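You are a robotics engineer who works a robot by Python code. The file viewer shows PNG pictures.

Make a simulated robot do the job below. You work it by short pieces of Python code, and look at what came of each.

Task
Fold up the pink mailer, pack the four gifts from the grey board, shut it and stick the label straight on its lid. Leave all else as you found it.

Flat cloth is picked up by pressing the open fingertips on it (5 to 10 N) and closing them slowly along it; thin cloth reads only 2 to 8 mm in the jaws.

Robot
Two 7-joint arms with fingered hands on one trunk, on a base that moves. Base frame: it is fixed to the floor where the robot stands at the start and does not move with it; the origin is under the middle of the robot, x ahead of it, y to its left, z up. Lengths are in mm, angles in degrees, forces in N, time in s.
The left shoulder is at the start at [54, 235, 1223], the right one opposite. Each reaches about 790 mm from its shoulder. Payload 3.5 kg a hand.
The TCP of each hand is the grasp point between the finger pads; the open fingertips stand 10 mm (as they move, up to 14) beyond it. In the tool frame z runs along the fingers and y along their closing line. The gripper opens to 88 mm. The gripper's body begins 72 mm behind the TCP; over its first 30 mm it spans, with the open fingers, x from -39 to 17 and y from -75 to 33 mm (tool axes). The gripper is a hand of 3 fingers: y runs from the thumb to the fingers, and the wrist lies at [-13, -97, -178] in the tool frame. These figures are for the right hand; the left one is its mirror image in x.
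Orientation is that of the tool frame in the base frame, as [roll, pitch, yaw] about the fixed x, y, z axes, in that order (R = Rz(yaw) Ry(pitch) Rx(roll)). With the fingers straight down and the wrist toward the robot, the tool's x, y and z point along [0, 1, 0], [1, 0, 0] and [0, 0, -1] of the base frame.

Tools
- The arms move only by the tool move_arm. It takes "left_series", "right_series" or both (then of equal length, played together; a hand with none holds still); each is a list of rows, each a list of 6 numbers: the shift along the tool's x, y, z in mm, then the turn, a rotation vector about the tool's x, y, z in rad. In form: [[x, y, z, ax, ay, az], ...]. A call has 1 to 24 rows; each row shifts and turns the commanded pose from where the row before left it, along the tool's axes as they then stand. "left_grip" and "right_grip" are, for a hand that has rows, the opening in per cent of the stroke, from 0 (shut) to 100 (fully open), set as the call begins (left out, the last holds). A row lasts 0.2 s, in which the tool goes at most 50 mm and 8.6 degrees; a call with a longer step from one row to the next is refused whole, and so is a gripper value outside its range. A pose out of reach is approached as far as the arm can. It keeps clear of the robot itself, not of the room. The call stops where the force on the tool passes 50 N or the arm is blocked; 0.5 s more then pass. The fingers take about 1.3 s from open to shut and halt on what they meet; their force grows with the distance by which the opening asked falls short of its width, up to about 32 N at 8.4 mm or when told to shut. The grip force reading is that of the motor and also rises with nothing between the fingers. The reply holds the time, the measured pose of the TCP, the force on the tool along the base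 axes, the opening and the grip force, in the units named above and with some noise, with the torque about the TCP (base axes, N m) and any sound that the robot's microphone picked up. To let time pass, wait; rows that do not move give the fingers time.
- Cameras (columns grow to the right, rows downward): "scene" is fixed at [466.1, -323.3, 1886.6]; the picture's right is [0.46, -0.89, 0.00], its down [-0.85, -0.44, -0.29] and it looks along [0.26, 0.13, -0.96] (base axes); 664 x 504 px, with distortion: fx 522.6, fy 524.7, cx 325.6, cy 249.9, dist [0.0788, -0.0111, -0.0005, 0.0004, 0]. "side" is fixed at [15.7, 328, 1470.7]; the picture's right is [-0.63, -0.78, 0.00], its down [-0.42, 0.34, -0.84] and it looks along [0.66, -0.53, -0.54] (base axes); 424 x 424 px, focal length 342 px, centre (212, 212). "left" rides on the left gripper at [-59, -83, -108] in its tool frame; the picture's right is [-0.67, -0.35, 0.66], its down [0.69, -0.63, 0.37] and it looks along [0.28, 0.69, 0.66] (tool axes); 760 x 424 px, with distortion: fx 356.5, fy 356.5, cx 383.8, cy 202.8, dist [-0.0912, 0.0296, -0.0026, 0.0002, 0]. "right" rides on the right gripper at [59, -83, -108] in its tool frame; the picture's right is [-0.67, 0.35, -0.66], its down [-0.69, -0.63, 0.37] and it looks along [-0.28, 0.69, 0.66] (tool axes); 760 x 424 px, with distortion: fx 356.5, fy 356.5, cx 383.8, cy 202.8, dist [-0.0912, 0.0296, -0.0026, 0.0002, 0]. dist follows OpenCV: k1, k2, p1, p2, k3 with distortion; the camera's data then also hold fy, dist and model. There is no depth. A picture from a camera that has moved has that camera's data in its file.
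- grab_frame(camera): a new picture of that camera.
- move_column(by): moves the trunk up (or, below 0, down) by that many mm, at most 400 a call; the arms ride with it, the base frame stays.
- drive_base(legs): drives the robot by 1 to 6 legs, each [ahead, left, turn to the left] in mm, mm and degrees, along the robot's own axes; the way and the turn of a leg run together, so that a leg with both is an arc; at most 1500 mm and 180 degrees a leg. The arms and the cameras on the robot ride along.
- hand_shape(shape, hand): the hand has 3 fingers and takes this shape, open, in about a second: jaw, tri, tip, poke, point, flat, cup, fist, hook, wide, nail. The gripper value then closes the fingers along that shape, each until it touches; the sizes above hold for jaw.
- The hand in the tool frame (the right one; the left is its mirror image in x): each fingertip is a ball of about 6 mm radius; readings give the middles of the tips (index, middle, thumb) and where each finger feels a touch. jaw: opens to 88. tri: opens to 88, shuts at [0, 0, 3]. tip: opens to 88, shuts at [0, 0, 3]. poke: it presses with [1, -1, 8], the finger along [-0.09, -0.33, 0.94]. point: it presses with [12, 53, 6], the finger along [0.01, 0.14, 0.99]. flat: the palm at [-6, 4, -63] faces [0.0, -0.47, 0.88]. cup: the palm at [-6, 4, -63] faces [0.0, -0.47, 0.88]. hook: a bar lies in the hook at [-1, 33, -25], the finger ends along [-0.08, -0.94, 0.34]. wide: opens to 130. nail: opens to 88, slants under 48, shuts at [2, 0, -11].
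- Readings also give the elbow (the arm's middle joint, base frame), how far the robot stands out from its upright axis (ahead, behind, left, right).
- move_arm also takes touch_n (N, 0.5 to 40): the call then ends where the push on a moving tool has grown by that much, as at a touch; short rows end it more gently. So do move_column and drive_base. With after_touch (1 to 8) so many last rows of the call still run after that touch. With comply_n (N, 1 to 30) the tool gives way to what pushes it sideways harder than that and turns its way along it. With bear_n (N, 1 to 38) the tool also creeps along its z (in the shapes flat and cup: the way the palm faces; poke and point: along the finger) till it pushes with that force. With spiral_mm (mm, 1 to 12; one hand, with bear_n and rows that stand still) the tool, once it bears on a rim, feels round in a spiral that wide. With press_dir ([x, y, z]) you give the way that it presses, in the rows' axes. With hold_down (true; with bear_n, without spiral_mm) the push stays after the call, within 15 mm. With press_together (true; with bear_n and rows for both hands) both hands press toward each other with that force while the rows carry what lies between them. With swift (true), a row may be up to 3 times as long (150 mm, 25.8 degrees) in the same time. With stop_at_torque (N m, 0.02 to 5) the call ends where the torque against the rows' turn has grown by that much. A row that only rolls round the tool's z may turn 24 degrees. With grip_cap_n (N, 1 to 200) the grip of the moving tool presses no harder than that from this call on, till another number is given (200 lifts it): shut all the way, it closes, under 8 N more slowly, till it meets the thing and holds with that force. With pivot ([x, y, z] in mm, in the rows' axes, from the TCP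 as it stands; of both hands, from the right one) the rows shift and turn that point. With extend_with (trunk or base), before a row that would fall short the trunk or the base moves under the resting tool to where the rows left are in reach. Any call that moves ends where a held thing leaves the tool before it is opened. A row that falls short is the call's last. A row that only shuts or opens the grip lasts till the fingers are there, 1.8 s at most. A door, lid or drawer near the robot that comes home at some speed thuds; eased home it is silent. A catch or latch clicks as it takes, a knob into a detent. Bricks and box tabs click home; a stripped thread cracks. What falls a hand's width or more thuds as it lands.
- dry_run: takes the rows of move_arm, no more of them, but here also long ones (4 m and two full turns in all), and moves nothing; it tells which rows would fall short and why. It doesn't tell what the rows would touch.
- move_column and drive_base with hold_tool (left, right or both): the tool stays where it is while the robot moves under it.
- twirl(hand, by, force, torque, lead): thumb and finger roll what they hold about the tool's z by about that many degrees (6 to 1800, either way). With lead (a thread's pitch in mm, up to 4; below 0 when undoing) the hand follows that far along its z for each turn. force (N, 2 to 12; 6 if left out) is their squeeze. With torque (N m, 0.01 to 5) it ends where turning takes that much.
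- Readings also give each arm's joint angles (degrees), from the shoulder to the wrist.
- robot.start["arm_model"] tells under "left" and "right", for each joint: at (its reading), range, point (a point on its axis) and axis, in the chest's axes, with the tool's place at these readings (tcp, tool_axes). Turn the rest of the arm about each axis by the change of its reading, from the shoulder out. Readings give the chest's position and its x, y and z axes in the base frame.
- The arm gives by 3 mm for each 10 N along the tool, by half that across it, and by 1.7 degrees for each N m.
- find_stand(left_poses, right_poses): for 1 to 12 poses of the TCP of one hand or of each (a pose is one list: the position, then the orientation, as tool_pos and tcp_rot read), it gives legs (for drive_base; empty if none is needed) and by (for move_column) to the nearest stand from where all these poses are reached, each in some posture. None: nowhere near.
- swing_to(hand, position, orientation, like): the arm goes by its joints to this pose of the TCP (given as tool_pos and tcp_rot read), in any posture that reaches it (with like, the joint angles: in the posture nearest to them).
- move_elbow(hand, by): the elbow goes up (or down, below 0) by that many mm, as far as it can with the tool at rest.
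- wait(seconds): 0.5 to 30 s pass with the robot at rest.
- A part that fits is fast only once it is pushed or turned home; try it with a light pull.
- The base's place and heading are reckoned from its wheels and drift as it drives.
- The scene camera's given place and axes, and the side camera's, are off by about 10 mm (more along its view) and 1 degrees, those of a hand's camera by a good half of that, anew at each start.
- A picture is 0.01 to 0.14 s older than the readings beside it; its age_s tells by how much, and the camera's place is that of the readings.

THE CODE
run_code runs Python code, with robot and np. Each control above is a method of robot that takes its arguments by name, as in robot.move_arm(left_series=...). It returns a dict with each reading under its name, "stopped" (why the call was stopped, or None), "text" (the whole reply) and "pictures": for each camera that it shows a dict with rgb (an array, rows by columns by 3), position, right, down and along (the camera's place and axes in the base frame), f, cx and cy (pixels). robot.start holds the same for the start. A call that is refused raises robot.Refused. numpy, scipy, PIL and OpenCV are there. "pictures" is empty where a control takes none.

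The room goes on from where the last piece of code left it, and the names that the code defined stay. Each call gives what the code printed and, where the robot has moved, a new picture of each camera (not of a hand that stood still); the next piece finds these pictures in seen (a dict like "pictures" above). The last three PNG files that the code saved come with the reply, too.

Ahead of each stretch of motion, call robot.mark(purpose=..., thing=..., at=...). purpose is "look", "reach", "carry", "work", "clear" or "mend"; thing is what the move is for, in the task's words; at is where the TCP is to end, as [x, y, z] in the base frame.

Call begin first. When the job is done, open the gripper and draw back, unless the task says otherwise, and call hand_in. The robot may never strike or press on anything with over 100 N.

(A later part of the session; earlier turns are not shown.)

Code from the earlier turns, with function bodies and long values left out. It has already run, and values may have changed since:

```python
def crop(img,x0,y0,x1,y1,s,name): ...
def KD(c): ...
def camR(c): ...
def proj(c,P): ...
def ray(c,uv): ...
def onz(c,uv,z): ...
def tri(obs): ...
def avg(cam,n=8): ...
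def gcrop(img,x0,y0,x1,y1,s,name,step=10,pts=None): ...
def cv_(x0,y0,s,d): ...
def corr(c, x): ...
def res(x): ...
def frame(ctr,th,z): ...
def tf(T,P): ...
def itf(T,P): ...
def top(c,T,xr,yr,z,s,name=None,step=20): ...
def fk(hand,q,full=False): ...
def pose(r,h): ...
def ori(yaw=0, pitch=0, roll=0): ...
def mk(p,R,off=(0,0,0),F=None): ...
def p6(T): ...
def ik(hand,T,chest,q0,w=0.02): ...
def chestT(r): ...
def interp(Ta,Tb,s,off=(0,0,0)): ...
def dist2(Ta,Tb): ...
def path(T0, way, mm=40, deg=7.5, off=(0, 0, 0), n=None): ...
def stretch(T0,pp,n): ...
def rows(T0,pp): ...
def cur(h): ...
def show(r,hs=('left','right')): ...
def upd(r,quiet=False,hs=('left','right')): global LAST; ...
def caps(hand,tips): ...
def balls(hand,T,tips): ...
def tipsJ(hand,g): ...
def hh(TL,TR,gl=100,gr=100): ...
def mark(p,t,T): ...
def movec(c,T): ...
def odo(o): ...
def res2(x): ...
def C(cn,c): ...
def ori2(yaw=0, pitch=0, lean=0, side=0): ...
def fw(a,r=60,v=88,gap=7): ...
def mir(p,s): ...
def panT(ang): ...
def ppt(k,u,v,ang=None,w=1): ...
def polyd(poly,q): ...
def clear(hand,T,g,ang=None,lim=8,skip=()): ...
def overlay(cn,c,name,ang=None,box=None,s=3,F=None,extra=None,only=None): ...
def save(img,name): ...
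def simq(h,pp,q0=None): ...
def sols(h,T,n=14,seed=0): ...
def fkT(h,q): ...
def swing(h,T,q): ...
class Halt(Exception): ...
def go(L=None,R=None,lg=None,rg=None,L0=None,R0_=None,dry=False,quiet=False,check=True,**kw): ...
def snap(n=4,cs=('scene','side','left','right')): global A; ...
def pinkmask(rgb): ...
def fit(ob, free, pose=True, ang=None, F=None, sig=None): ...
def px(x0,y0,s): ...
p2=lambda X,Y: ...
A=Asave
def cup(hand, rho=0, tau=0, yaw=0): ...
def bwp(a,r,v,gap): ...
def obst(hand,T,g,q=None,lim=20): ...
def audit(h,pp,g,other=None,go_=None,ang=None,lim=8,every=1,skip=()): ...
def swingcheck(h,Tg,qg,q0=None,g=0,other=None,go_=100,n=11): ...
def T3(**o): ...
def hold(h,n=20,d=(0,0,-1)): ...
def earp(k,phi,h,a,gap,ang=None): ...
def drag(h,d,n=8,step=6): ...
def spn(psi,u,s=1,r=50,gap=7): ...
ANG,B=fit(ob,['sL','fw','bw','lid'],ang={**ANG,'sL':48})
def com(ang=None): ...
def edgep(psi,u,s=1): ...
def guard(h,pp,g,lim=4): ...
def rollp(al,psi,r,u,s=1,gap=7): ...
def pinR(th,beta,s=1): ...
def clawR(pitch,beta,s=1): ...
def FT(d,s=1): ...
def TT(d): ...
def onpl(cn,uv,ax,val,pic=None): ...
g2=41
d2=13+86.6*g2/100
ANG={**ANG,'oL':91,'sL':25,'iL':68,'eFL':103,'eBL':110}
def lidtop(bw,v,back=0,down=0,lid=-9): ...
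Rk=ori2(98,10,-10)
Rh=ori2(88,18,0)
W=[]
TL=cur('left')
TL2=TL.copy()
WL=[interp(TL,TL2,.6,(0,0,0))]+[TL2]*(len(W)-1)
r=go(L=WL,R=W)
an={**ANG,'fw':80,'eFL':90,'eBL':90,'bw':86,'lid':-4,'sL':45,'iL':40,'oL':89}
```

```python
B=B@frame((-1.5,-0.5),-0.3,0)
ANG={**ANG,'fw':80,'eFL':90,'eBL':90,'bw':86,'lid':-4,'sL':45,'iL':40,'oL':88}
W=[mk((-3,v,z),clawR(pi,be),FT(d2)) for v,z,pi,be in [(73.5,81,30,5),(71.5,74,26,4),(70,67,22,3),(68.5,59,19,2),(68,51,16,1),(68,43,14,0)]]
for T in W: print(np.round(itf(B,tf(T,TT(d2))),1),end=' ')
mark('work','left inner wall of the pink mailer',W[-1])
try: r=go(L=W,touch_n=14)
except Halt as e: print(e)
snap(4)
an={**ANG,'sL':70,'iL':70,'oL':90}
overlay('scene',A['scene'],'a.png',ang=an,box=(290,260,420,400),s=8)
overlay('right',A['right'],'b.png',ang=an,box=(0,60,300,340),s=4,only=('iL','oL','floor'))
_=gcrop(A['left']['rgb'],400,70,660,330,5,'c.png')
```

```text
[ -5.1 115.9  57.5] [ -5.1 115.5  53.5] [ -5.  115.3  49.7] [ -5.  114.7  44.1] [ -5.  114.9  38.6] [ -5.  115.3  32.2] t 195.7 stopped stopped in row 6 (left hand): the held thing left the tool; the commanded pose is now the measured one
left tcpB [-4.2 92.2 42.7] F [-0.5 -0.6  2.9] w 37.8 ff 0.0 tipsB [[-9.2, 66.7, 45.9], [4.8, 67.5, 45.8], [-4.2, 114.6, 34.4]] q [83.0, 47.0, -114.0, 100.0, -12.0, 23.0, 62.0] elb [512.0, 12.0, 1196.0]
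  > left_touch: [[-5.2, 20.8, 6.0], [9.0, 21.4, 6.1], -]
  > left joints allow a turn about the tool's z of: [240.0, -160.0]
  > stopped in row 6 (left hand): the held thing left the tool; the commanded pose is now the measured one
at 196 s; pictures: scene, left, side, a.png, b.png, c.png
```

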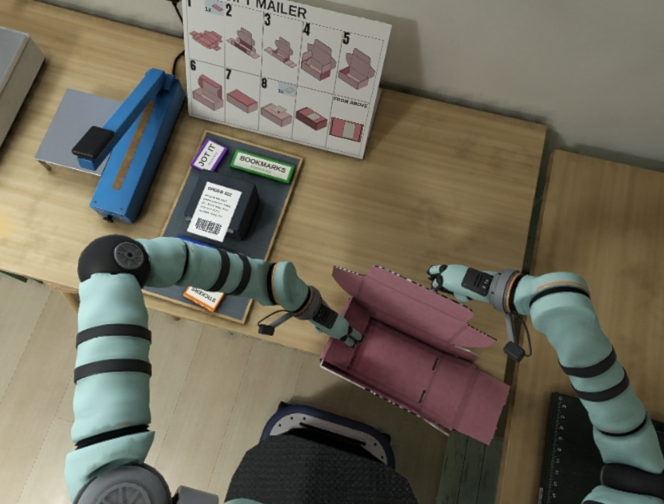

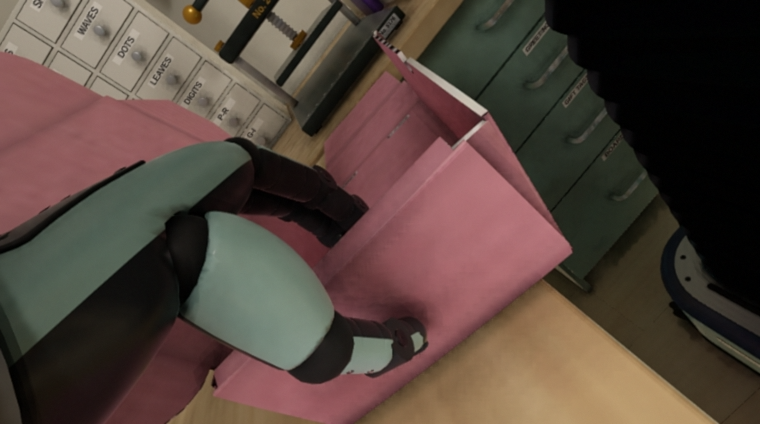

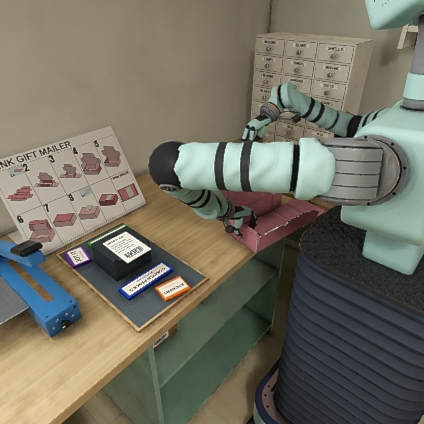

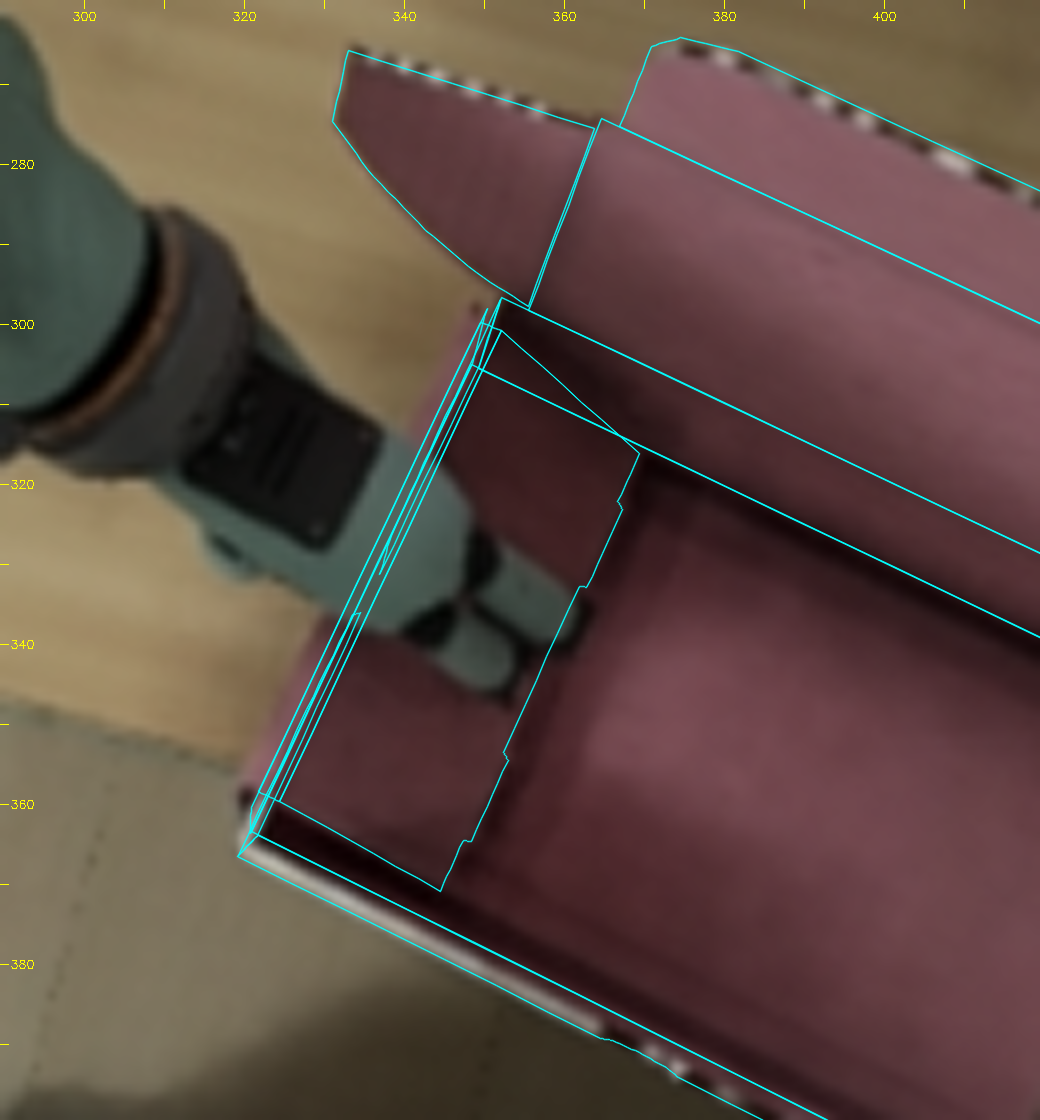

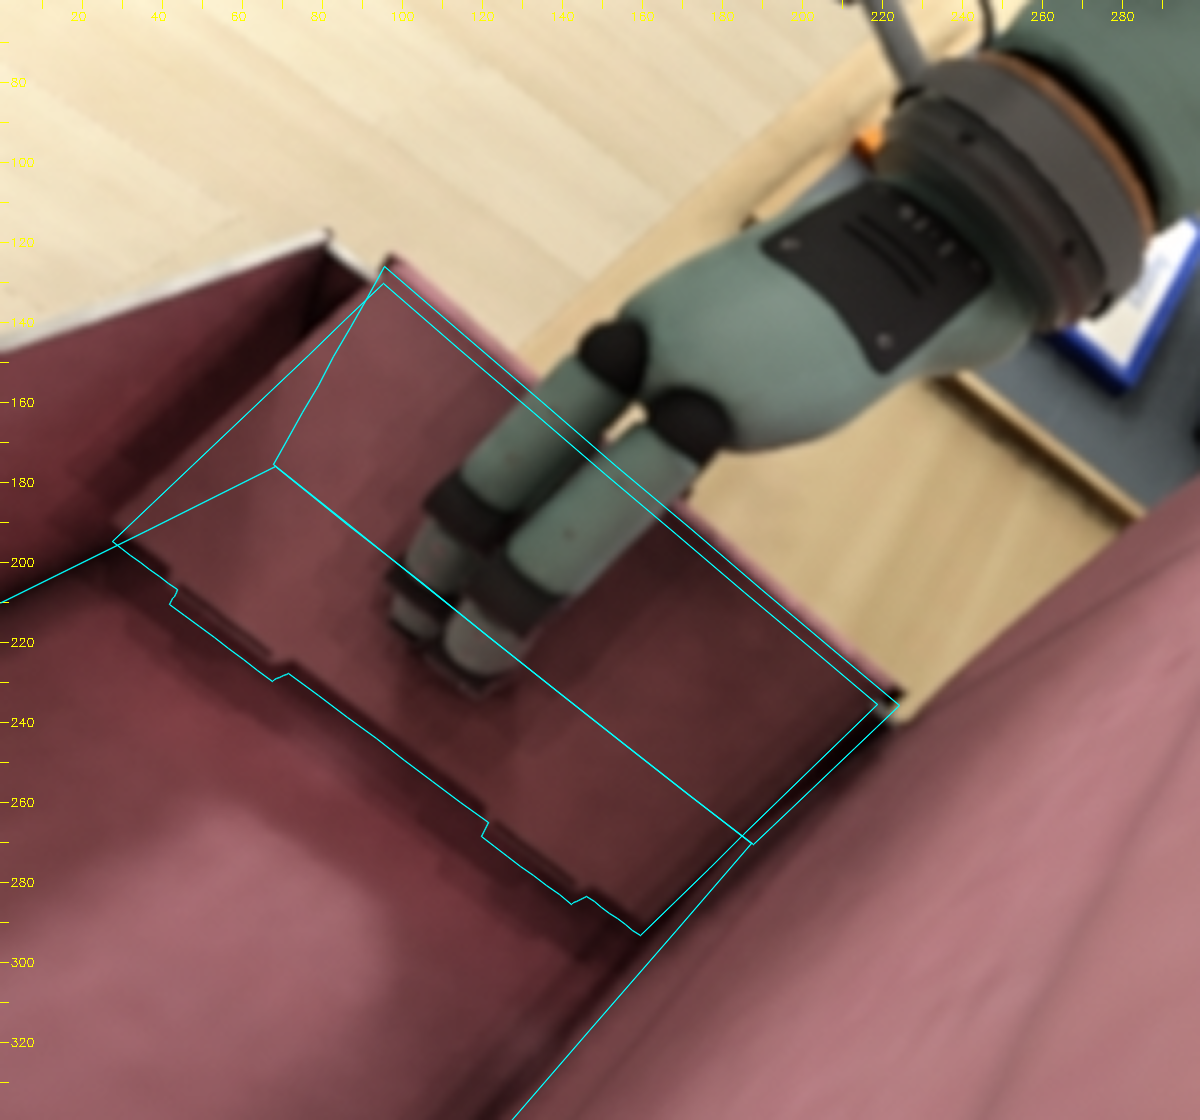

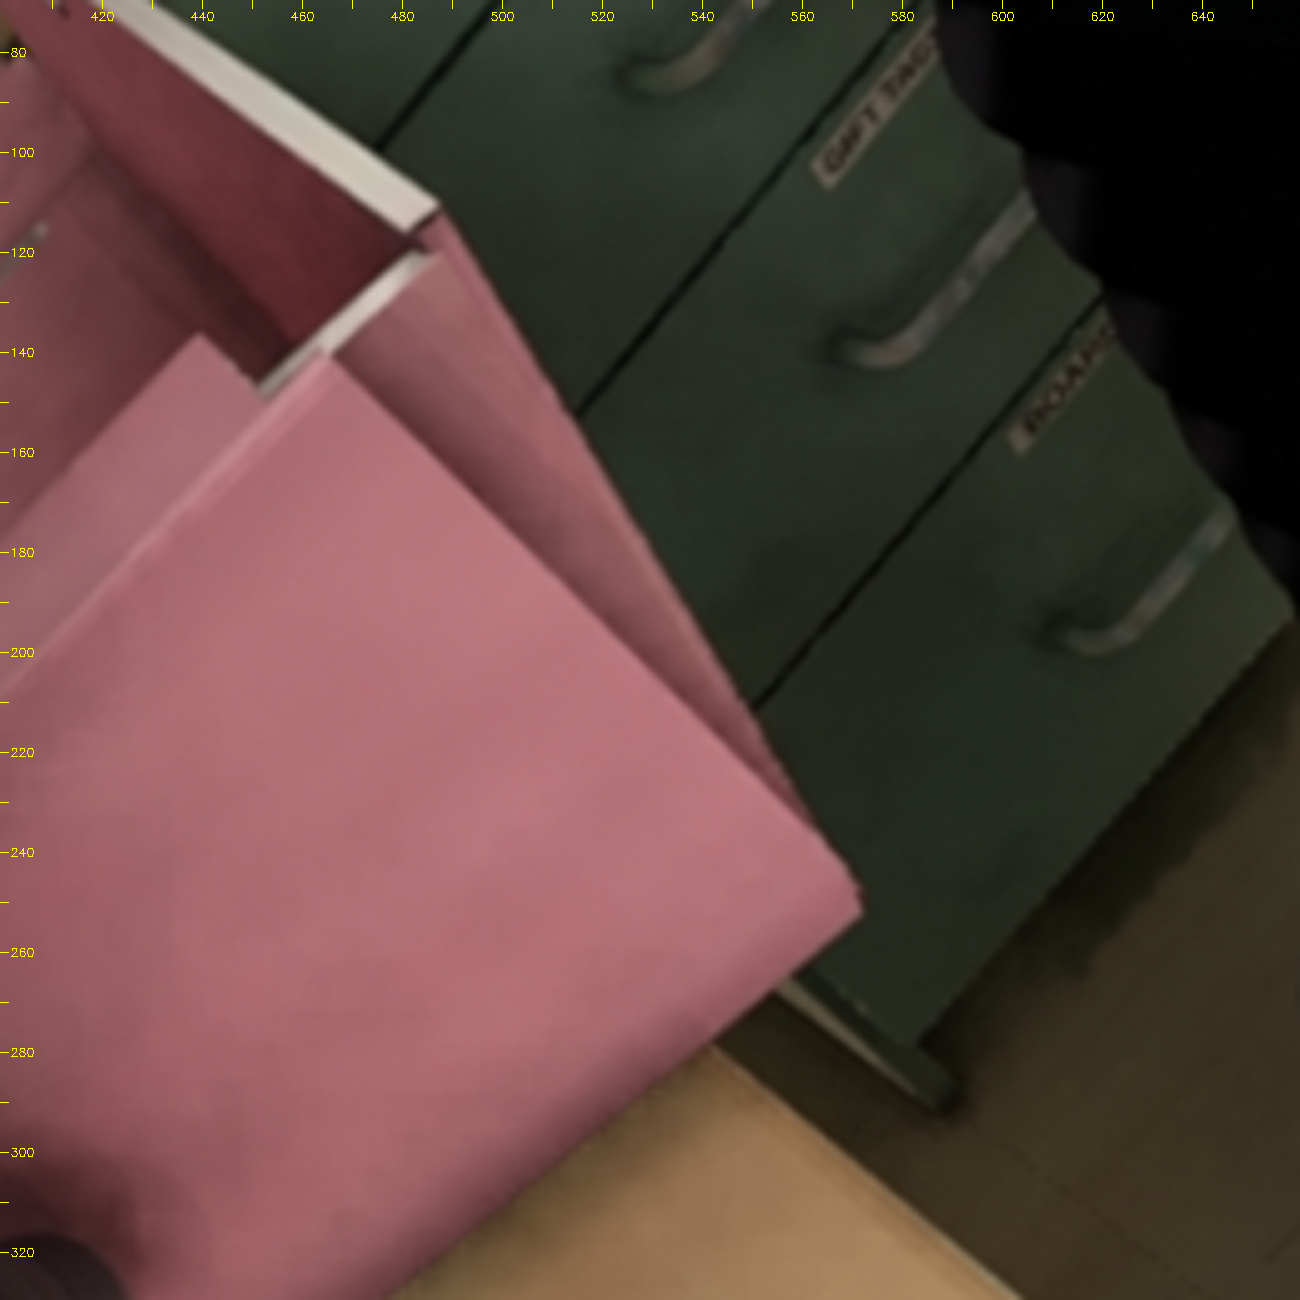

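```python
W=[mk((-4,v,z),clawR(pi,0)) for v,z,pi in [(98,37,9),(102.5,32,4),(104,29,1)]]
print(clear('left',W[-1],9,{**ANG,'oL':90,'sL':70,'iL':110},lim=6))
mark('work','left inner wall of the pink mailer',W[-1])
try:
    r=go(L=W+[W[-1]]*2,lg=0,grip_cap_n=22)
    print([l for l in r['text'].split('\n') if 'sound' in l or 'click' in l or 'heard' in l])
except Halt as e: print(e)
snap(4)
an={**ANG,'sL':90,'iL':90,'oL':90}
overlay('scene',A['scene'],'a.png',ang=an,box=(290,260,420,400),s=8)
overlay('right',A['right'],'b.png',ang=an,box=(0,60,300,340),s=4,only=())
_=gcrop(A['left']['rgb'],300,20,660,380,4,'c.png')
```

```text
[('eFL', 'thD', 1.8), ('eBL', 'midD', 4.0), ('oL', 'thD', -1.1), ('iL', 'idxD', 0.3)]
t 197.2 stopped None
left tcpB [ -4.5 103.7  27.9] F [-0.6  0.3 -0.2] w 26.3 ff 21.4 tipsB [[-10.1, 83.9, 24.6], [4.9, 82.5, 24.9], [-4.1, 116.8, 26.4]] q [95.0, 39.0, -127.0, 102.0, -10.0, 13.0, 74.0] elb [545.0, -35.0, 1238.0]
  > left_mean force: [-0.07, 0.16, 0.84]
  > left_touch: [[-4.7, 16.8, 3.3], [9.1, 17.8, 4.0], [0.1, -9.0, 1.7]]
  > right_mean force: [0.01, 0.06, 0.16]
  > left joints allow a turn about the tool's z of: [180.0, -120.0]
[]
at 197 s; pictures: scene, left, side, a.png, b.png, c.png
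```

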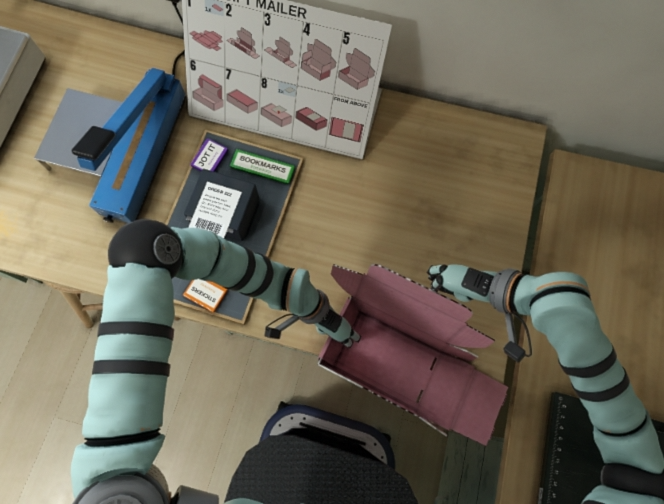

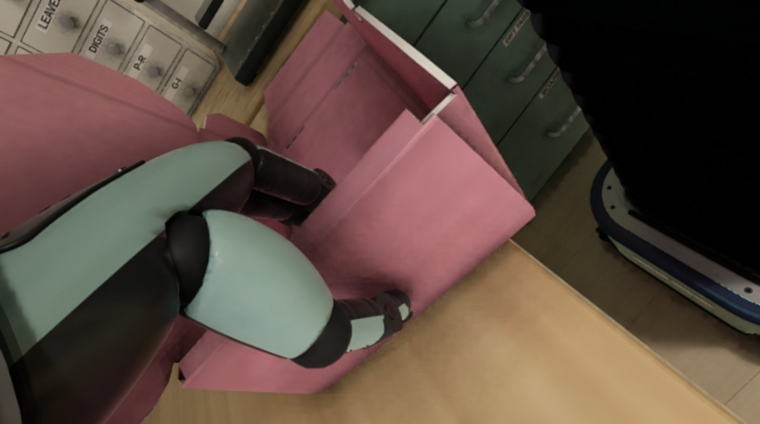

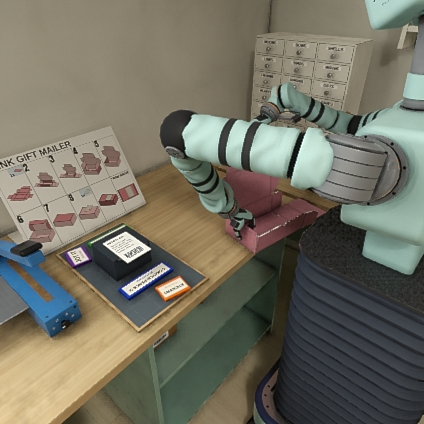

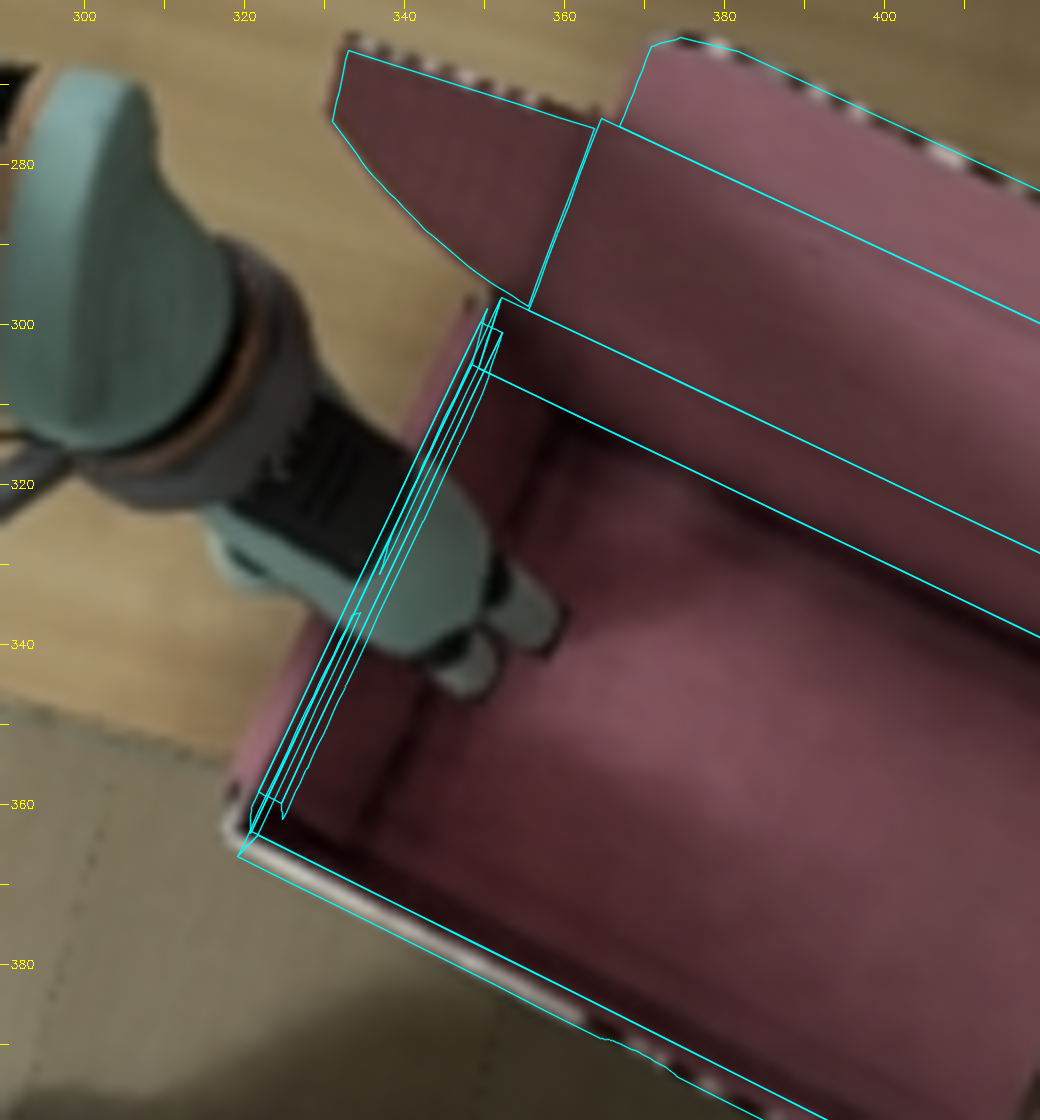

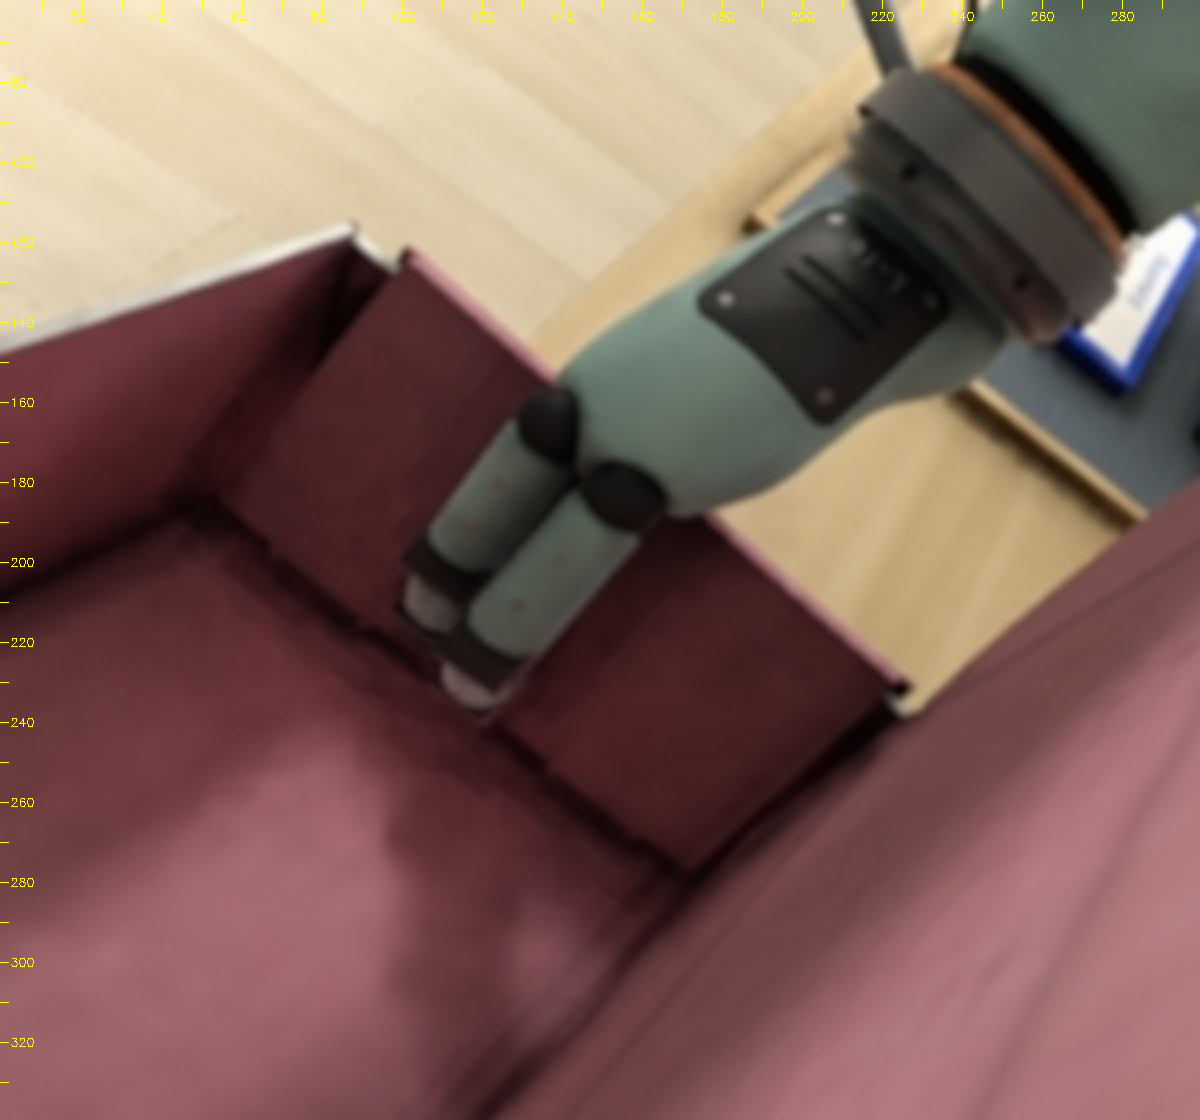

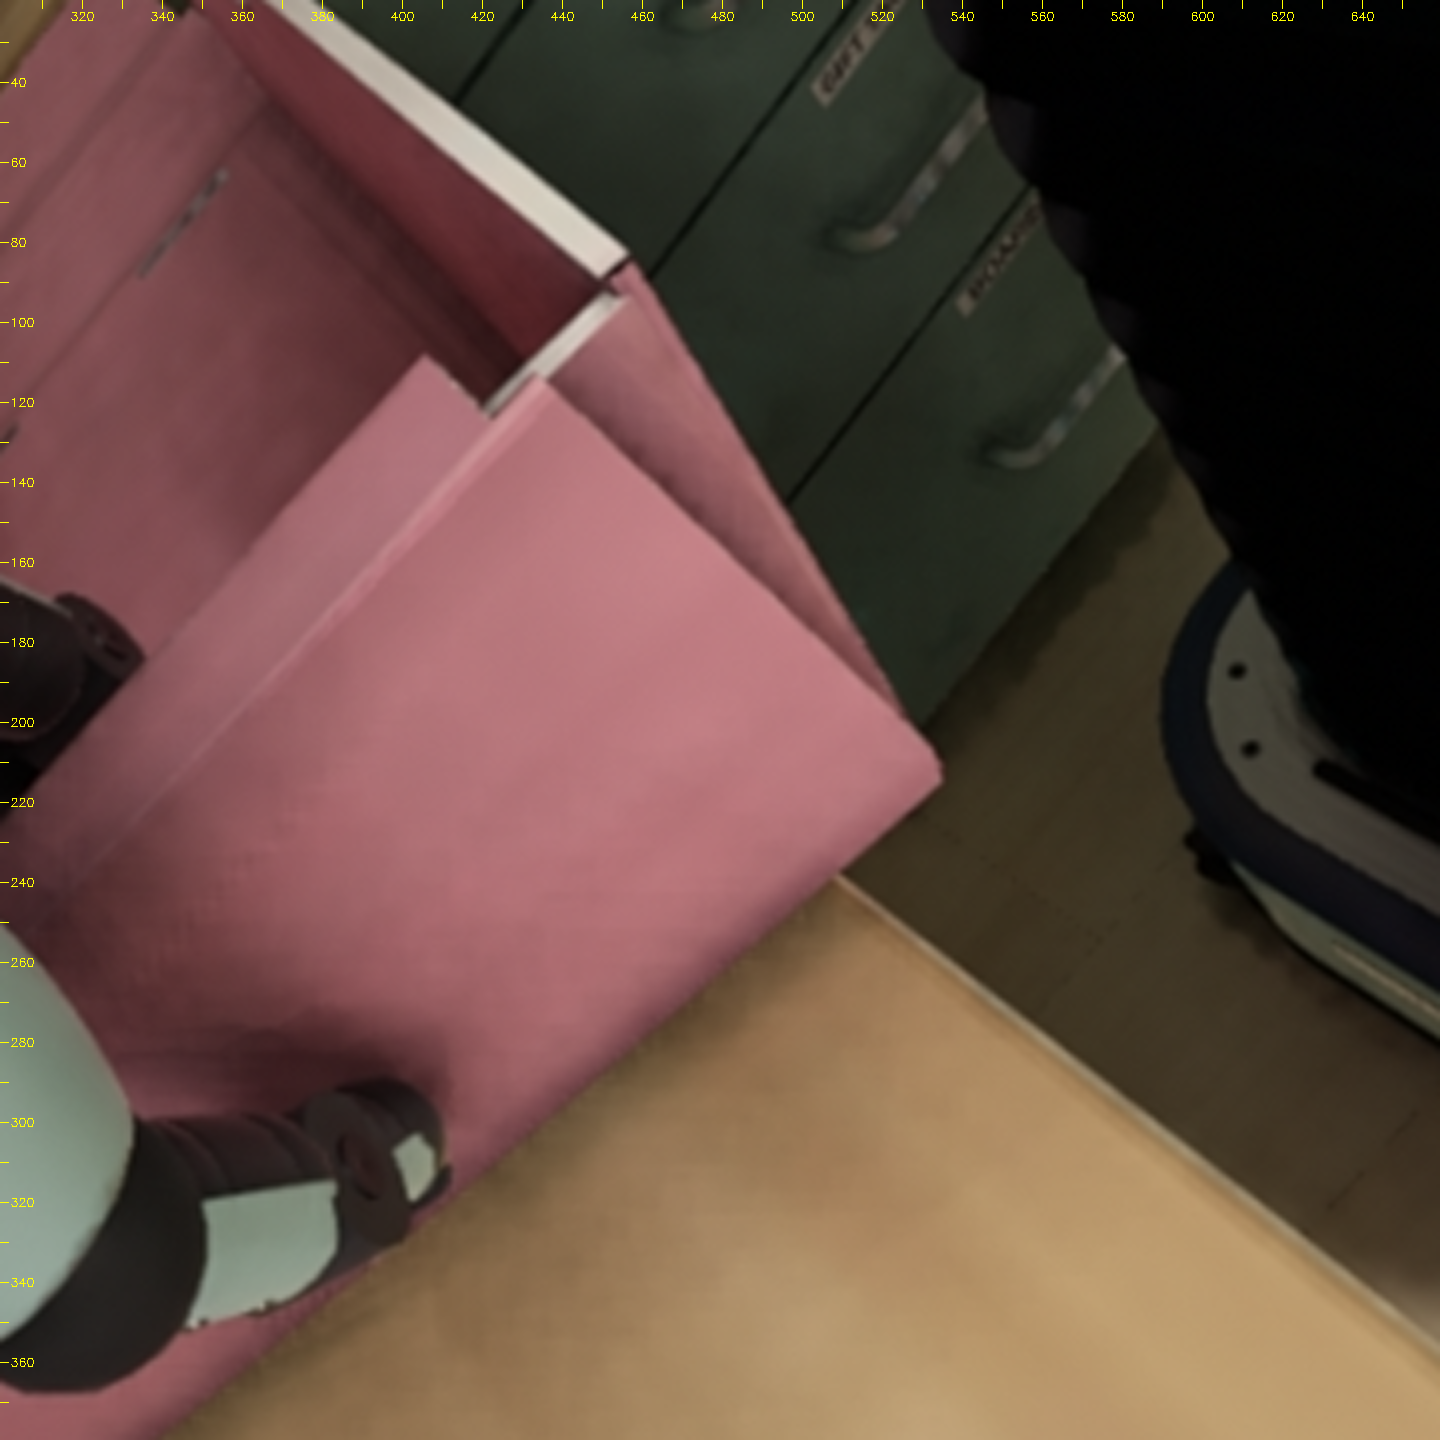

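```python
r=robot.wait(seconds=0.5); upd(r,hs=('left',))
snap(6)
gcrop(A['right']['rgb'],30,110,250,300,6,'a.png')
_=overlay('left',A['left'],'b.png',ang={**ANG,'sL':75,'iL':90,'oL':89},box=(160,0,560,424),s=3,only=('sL','oL','fw','eFL','floor'))
```

```text
t 197.7 stopped None
left tcpB [ -4.4 103.7  28. ] F [-0.5  0.7  0.2] w 25.3 ff 22.5 tipsB [[-10.0, 83.9, 24.7], [5.0, 82.5, 25.0], [-4.0, 116.8, 26.5]] q [95.0, 39.0, -127.0, 102.0, -10.0, 13.0, 74.0] elb [545.0, -36.0, 1237.0]
  > left_mean force: [-0.29, 0.09, 0.32]
  > left_touch: [[-5.2, 16.3, 3.6], [9.4, 17.1, 4.7], [-0.3, -9.4, 1.7]]
  > right_mean force: [-0.12, 0.1, 0.43]
at 198 s; pictures: scene, side, a.png, b.png
```

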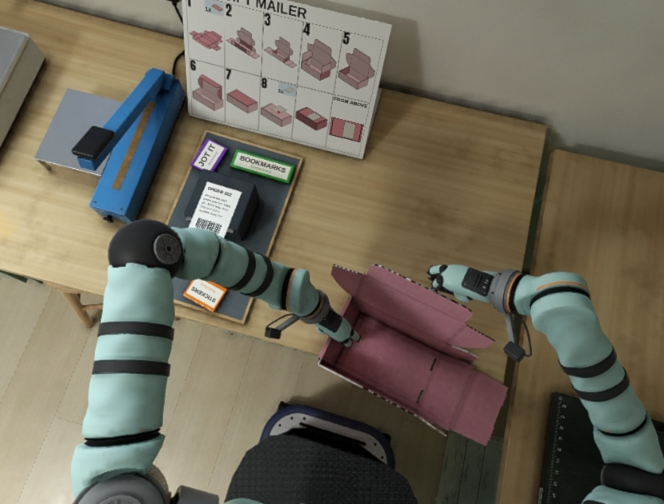

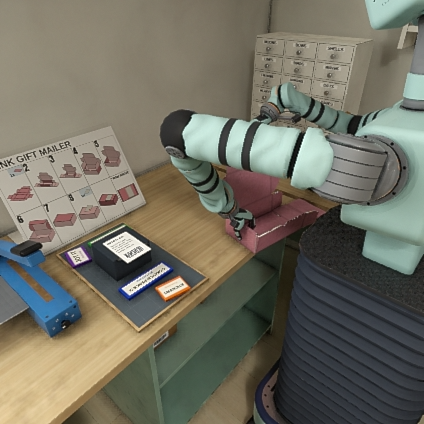

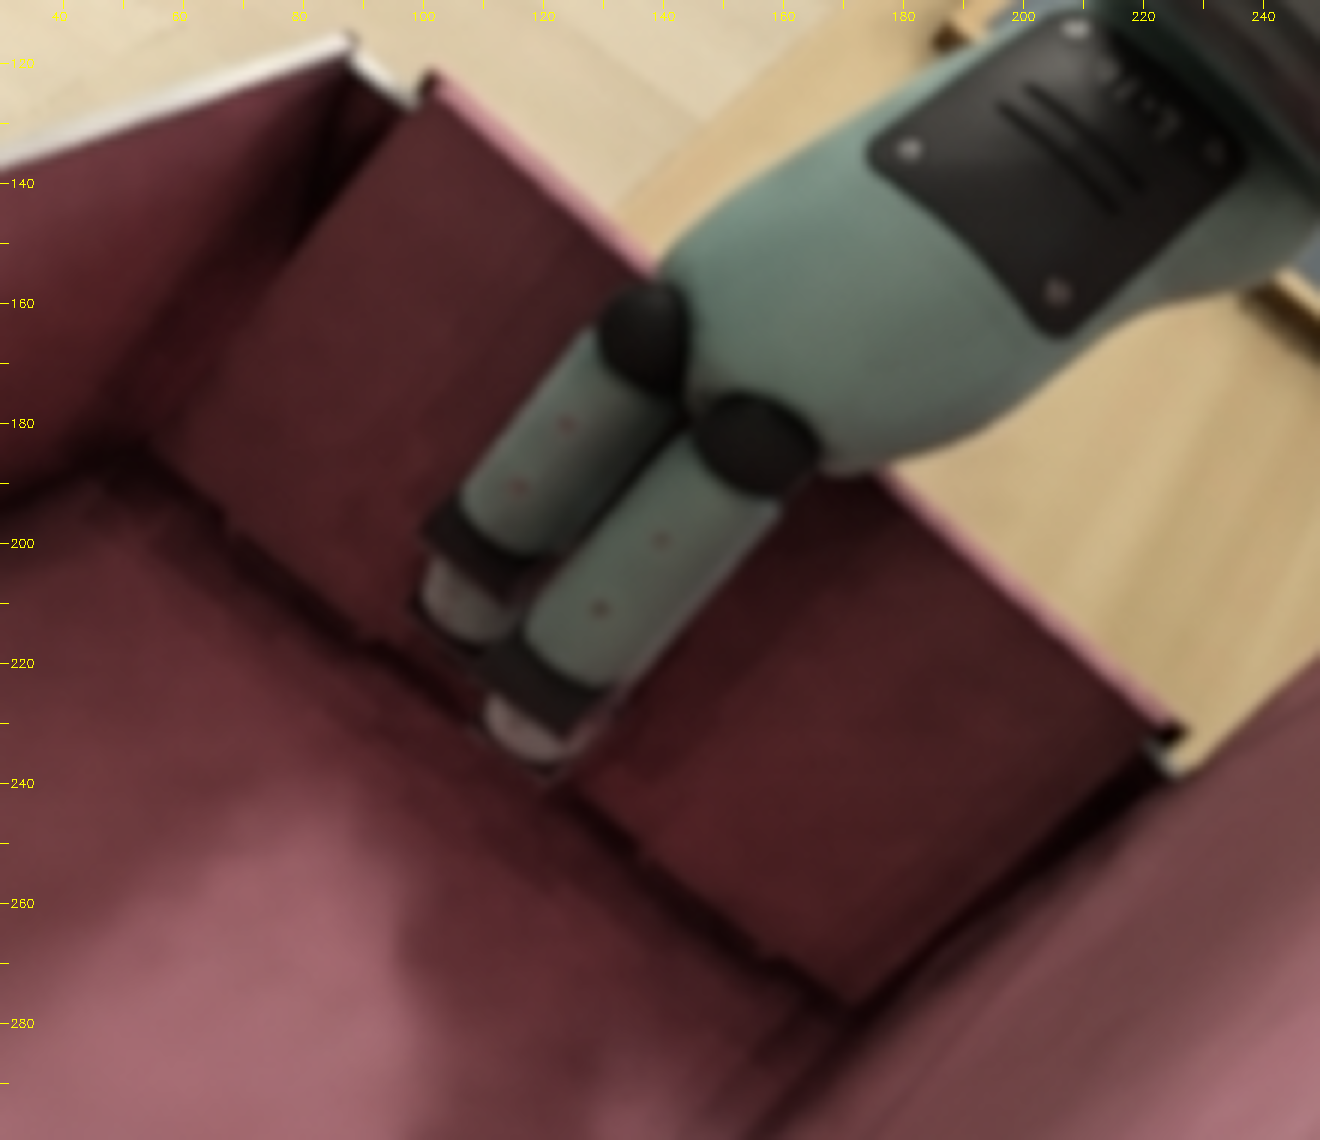

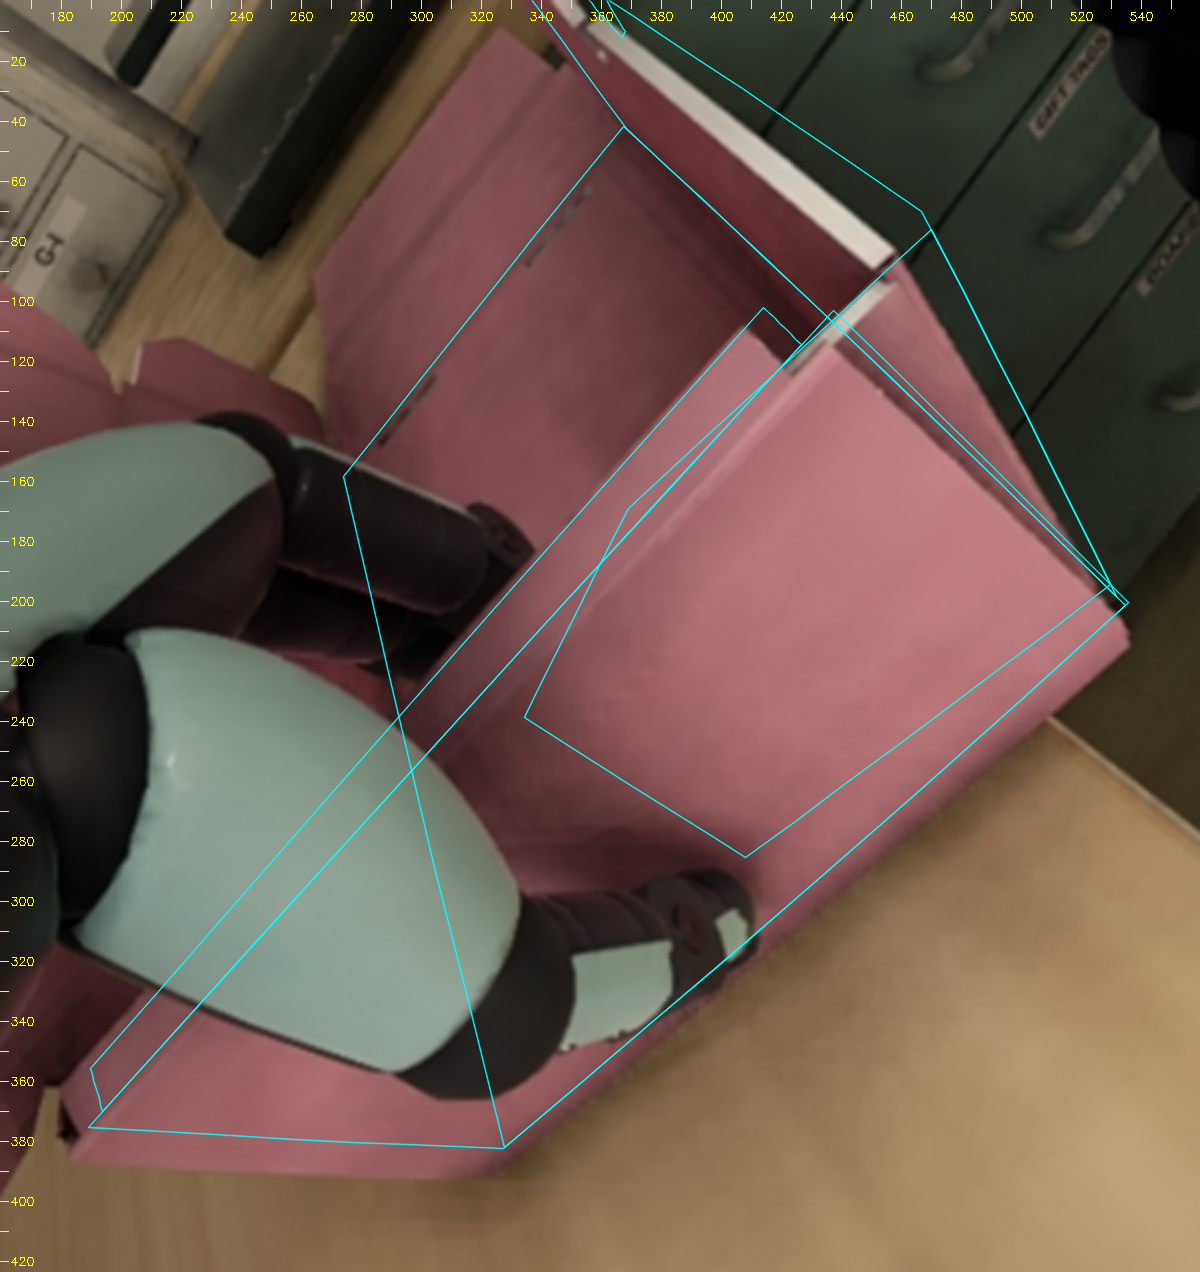

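```python
qr=px(30,110,6); ql=px(160,0,3)
ob=[('right','iL',(-60.5,251,0),qr(148,445)),('right','iL',(60.5,251,0),qr(850,1005)),('right','iL',(24,254,0),qr(640,858)),('right','iL',(46,254,0),qr(765,960)),('right','iL',(-24,254,0),qr(365,645)),
('right','sL',(-63,183,0),qr(428,92)),('right','sL',(63,183,0),qr(1150,735)),('right','fw',(-135.3,105),qr(345,45)),
('left','oL',(-67,107,0),ql(1131,645)),('left','oL',(-67,177,0),ql(833,347)),('left','oL',(67,177,0),ql(70,1158)),('left','oL',(67,107,0),ql(480,1178)),('left','sL',(-63,183,0),ql(742,327)),('left','fw',(-135.3,105,0),ql(895,247)),
('left','iR',(-60.5,-251),ql(497,25)),('left','floor',(-49,-101.5,2),ql(592,187)),('left','floor',(49,-101.5,2),ql(380,445))]
an,F=fit(ob,['oL','sL','iL','fw'],ang={**ANG,'sL':75,'iL':90,'oL':89})
for k,p in [('sL',(0,177)),('sL',(0,183)),('iL',(0,251)),('iL',(0,254))]: print(k,p,np.round(ppt(k,*p,an),1))
```

```text
shift [ 1.1  1.8 -0.5] {'oL': np.float64(88.9), 'sL': np.float64(44.1), 'iL': np.float64(117.2), 'fw': np.float64(82.1)} res [[0.7, 2.2], [1.1, 1.6], [0.9, 2.0], [0.6, 1.4], [0.5, 1.5], [2.0, 1.3], [2.1, 0.0], [0.8, 2.2], [0.3, -2.6], [0.4, -0.3], [1.8, -0.8], [3.2, -1.8], [0.8, -0.1], [1.8, 0.5], [0.1, 0.7], [-0.7, -0.5], [-0.6, 0.1]]
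sL (0, 177) [  0.  108.4  71. ]
sL (0, 183) [  0.  104.3  75.4]
iL (0, 251) [ 0.  81.2 11.4]
iL (0, 254) [ 0.  80.2  8.6]
at 198 s; pictures: none, as the robot has not moved
```

```python
B=F; ANG={**an}
TL=cur('left')
Rp=ori2(88,8,22)
Tt=mk((-46,105,86),Rp,(0,0,3))
W=path(cur('right'),[(mk((122,-20,250),Rh),14),mk((118,-18,285),Rh),mk((60,0,280),ori2(88,15,5)),mk((-35,70,170),ori2(88,10,18)),mk((-48,105,104),Rp,(0,0,3)),(Tt,10)],mm=48)
audit('right',W,0,TL,28)
print(clear('right',mk((-46,105,78),Rp,(0,0,3)),0))
```

```text
0 [122, -20, 250] [] [] (179, 'wrist', 'idxD') [49, 45, -27, 103, 114, -79, -7] 0.0 [-32, -377, 277]
1 [118, -18, 285] [] [] (193, 'wrist', 'idxD') [53, 47, -27, 105, 116, -80, -2] 0.0 [-22, -378, 299]
2 [89, -9, 282] [] [] (173, 'wrist', 'idxD') [52, 47, -28, 113, 110, -79, 3] 0.0 [-25, -382, 296]
3 [60, 0, 280] [] [] (156, 'wrist', 'idxD') [52, 47, -30, 120, 104, -79, 10] 0.0 [-26, -382, 295]
4 [36, 17, 252] [] [] (121, 'wrist', 'idxD') [49, 44, -34, 126, 93, -79, 15] 0.0 [-31, -371, 274]
5 [12, 35, 225] [] [] (90, 'wrist', 'idxD') [47, 40, -38, 130, 82, -81, 19] 0.0 [-38, -355, 250]
6 [-11, 53, 197] [] [] (64, 'wrist', 'midD') [44, 35, -44, 132, 71, -83, 23] 0.0 [-49, -336, 225]
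7 [-35, 70, 170] [] [] (42, 'wrist', 'midP') [41, 29, -50, 133, 60, -86, 25] 0.0 [-65, -316, 200]
8 [-42, 87, 138] [] [] (20, 'wrist', 'midP') [38, 25, -55, 129, 51, -84, 23] 0.0 [-80, -302, 182]
9 [-49, 105, 107] [('cover', 'cam', 19.8)] [] (8, 'palm1', 'midD') [36, 22, -60, 125, 42, -81, 21] 0.0 [-95, -288, 168]
10 [-48, 105, 98] [('cover', 'cam', 15.6)] [] (9, 'palm1', 'midD') [35, 22, -60, 123, 41, -79, 20] 0.0 [-98, -291, 166]
11 [-47, 105, 89] [('oL', 'idxD', 6.9), ('sL', 'thD', 3.6), ('iL', 'thD', 3.6), ('cover', 'cam', 13.0)] [] (11, 'palm1', 'midD') [35, 22, -61, 122, 39, -77, 19] 0.0 [-100, -293, 164]
[('eFL', 'thD', 2.7), ('oL', 'idxD', -0.6), ('sL', 'thD', -2.1), ('iL', 'thD', -2.1), ('cover', 'cam', 11.4)]
at 198 s; pictures: none, as the robot has not moved
```

```python
Rp=ori2(90,12,19)
Tt=mk((-51,104,87),Rp,(0,0,3))
W=path(cur('right'),[(mk((128,-20,248),Rh),20),mk((140,-18,282),Rh),mk((60,-5,278),ori2(88,15,5)),mk((-42,50,165),ori2(90,12,16)),mk((-53,100,106),Rp,(0,0,3)),(Tt,10)],mm=48)
audit('right',W[-5:],0,TL,28)
mark('reach','top of the left side wall of the pink mailer',W[-1])
r=go(R=W)
snap(3)
overlay('scene',A['scene'],'a.png',box=(270,240,470,440),s=6)
_=gcrop(A['left']['rgb'],300,0,660,300,4,'c.png')
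```

```text
0 [-42, 50, 165] [] [] (59, 'wrist', 'midP') [31, 28, -42, 135, 65, -88, 15] 0.0 [-104, -328, 171]
1 [-48, 75, 137] [] [] (28, 'palm1', 'midD') [29, 23, -47, 130, 56, -85, 11] 0.0 [-119, -309, 155]
2 [-54, 99, 109] [('cover', 'cam', 22.8)] [] (13, 'palm1', 'midD') [27, 19, -52, 125, 48, -80, 8] 0.0 [-134, -292, 144]
3 [-53, 101, 99] [('cover', 'cam', 18.7)] [] (13, 'palm1', 'midD') [27, 19, -52, 124, 47, -78, 6] 0.0 [-137, -293, 142]
4 [-52, 103, 90] [('sL', 'thD', 4.7), ('iL', 'thD', 4.7), ('cover', 'cam', 16.3)] [] (15, 'palm1', 'midD') [26, 19, -53, 122, 45, -75, 5] 0.0 [-140, -294, 140]
t 200.5 stopped None
right tcpB [-50.9 104.5  88.2] F [0.  0.3 0.6] w 0.1 ff 25.1 tipsB [[-54.3, 103.0, 84.9], [-40.6, 105.0, 90.2], [-48.9, 105.9, 90.1]] q [32.0, 23.0, -58.0, 122.0, 44.0, -72.0, 12.0] elb [516.0, -692.0, 962.0]
  > left_touch: [[-4.9, 18.0, 4.3], [10.1, 17.3, 3.6], [-0.2, -8.9, -0.2]]
  > right joints allow a turn about the tool's z of: [60.0, -300.0]
at 201 s; pictures: scene, right, side, a.png, c.png
```

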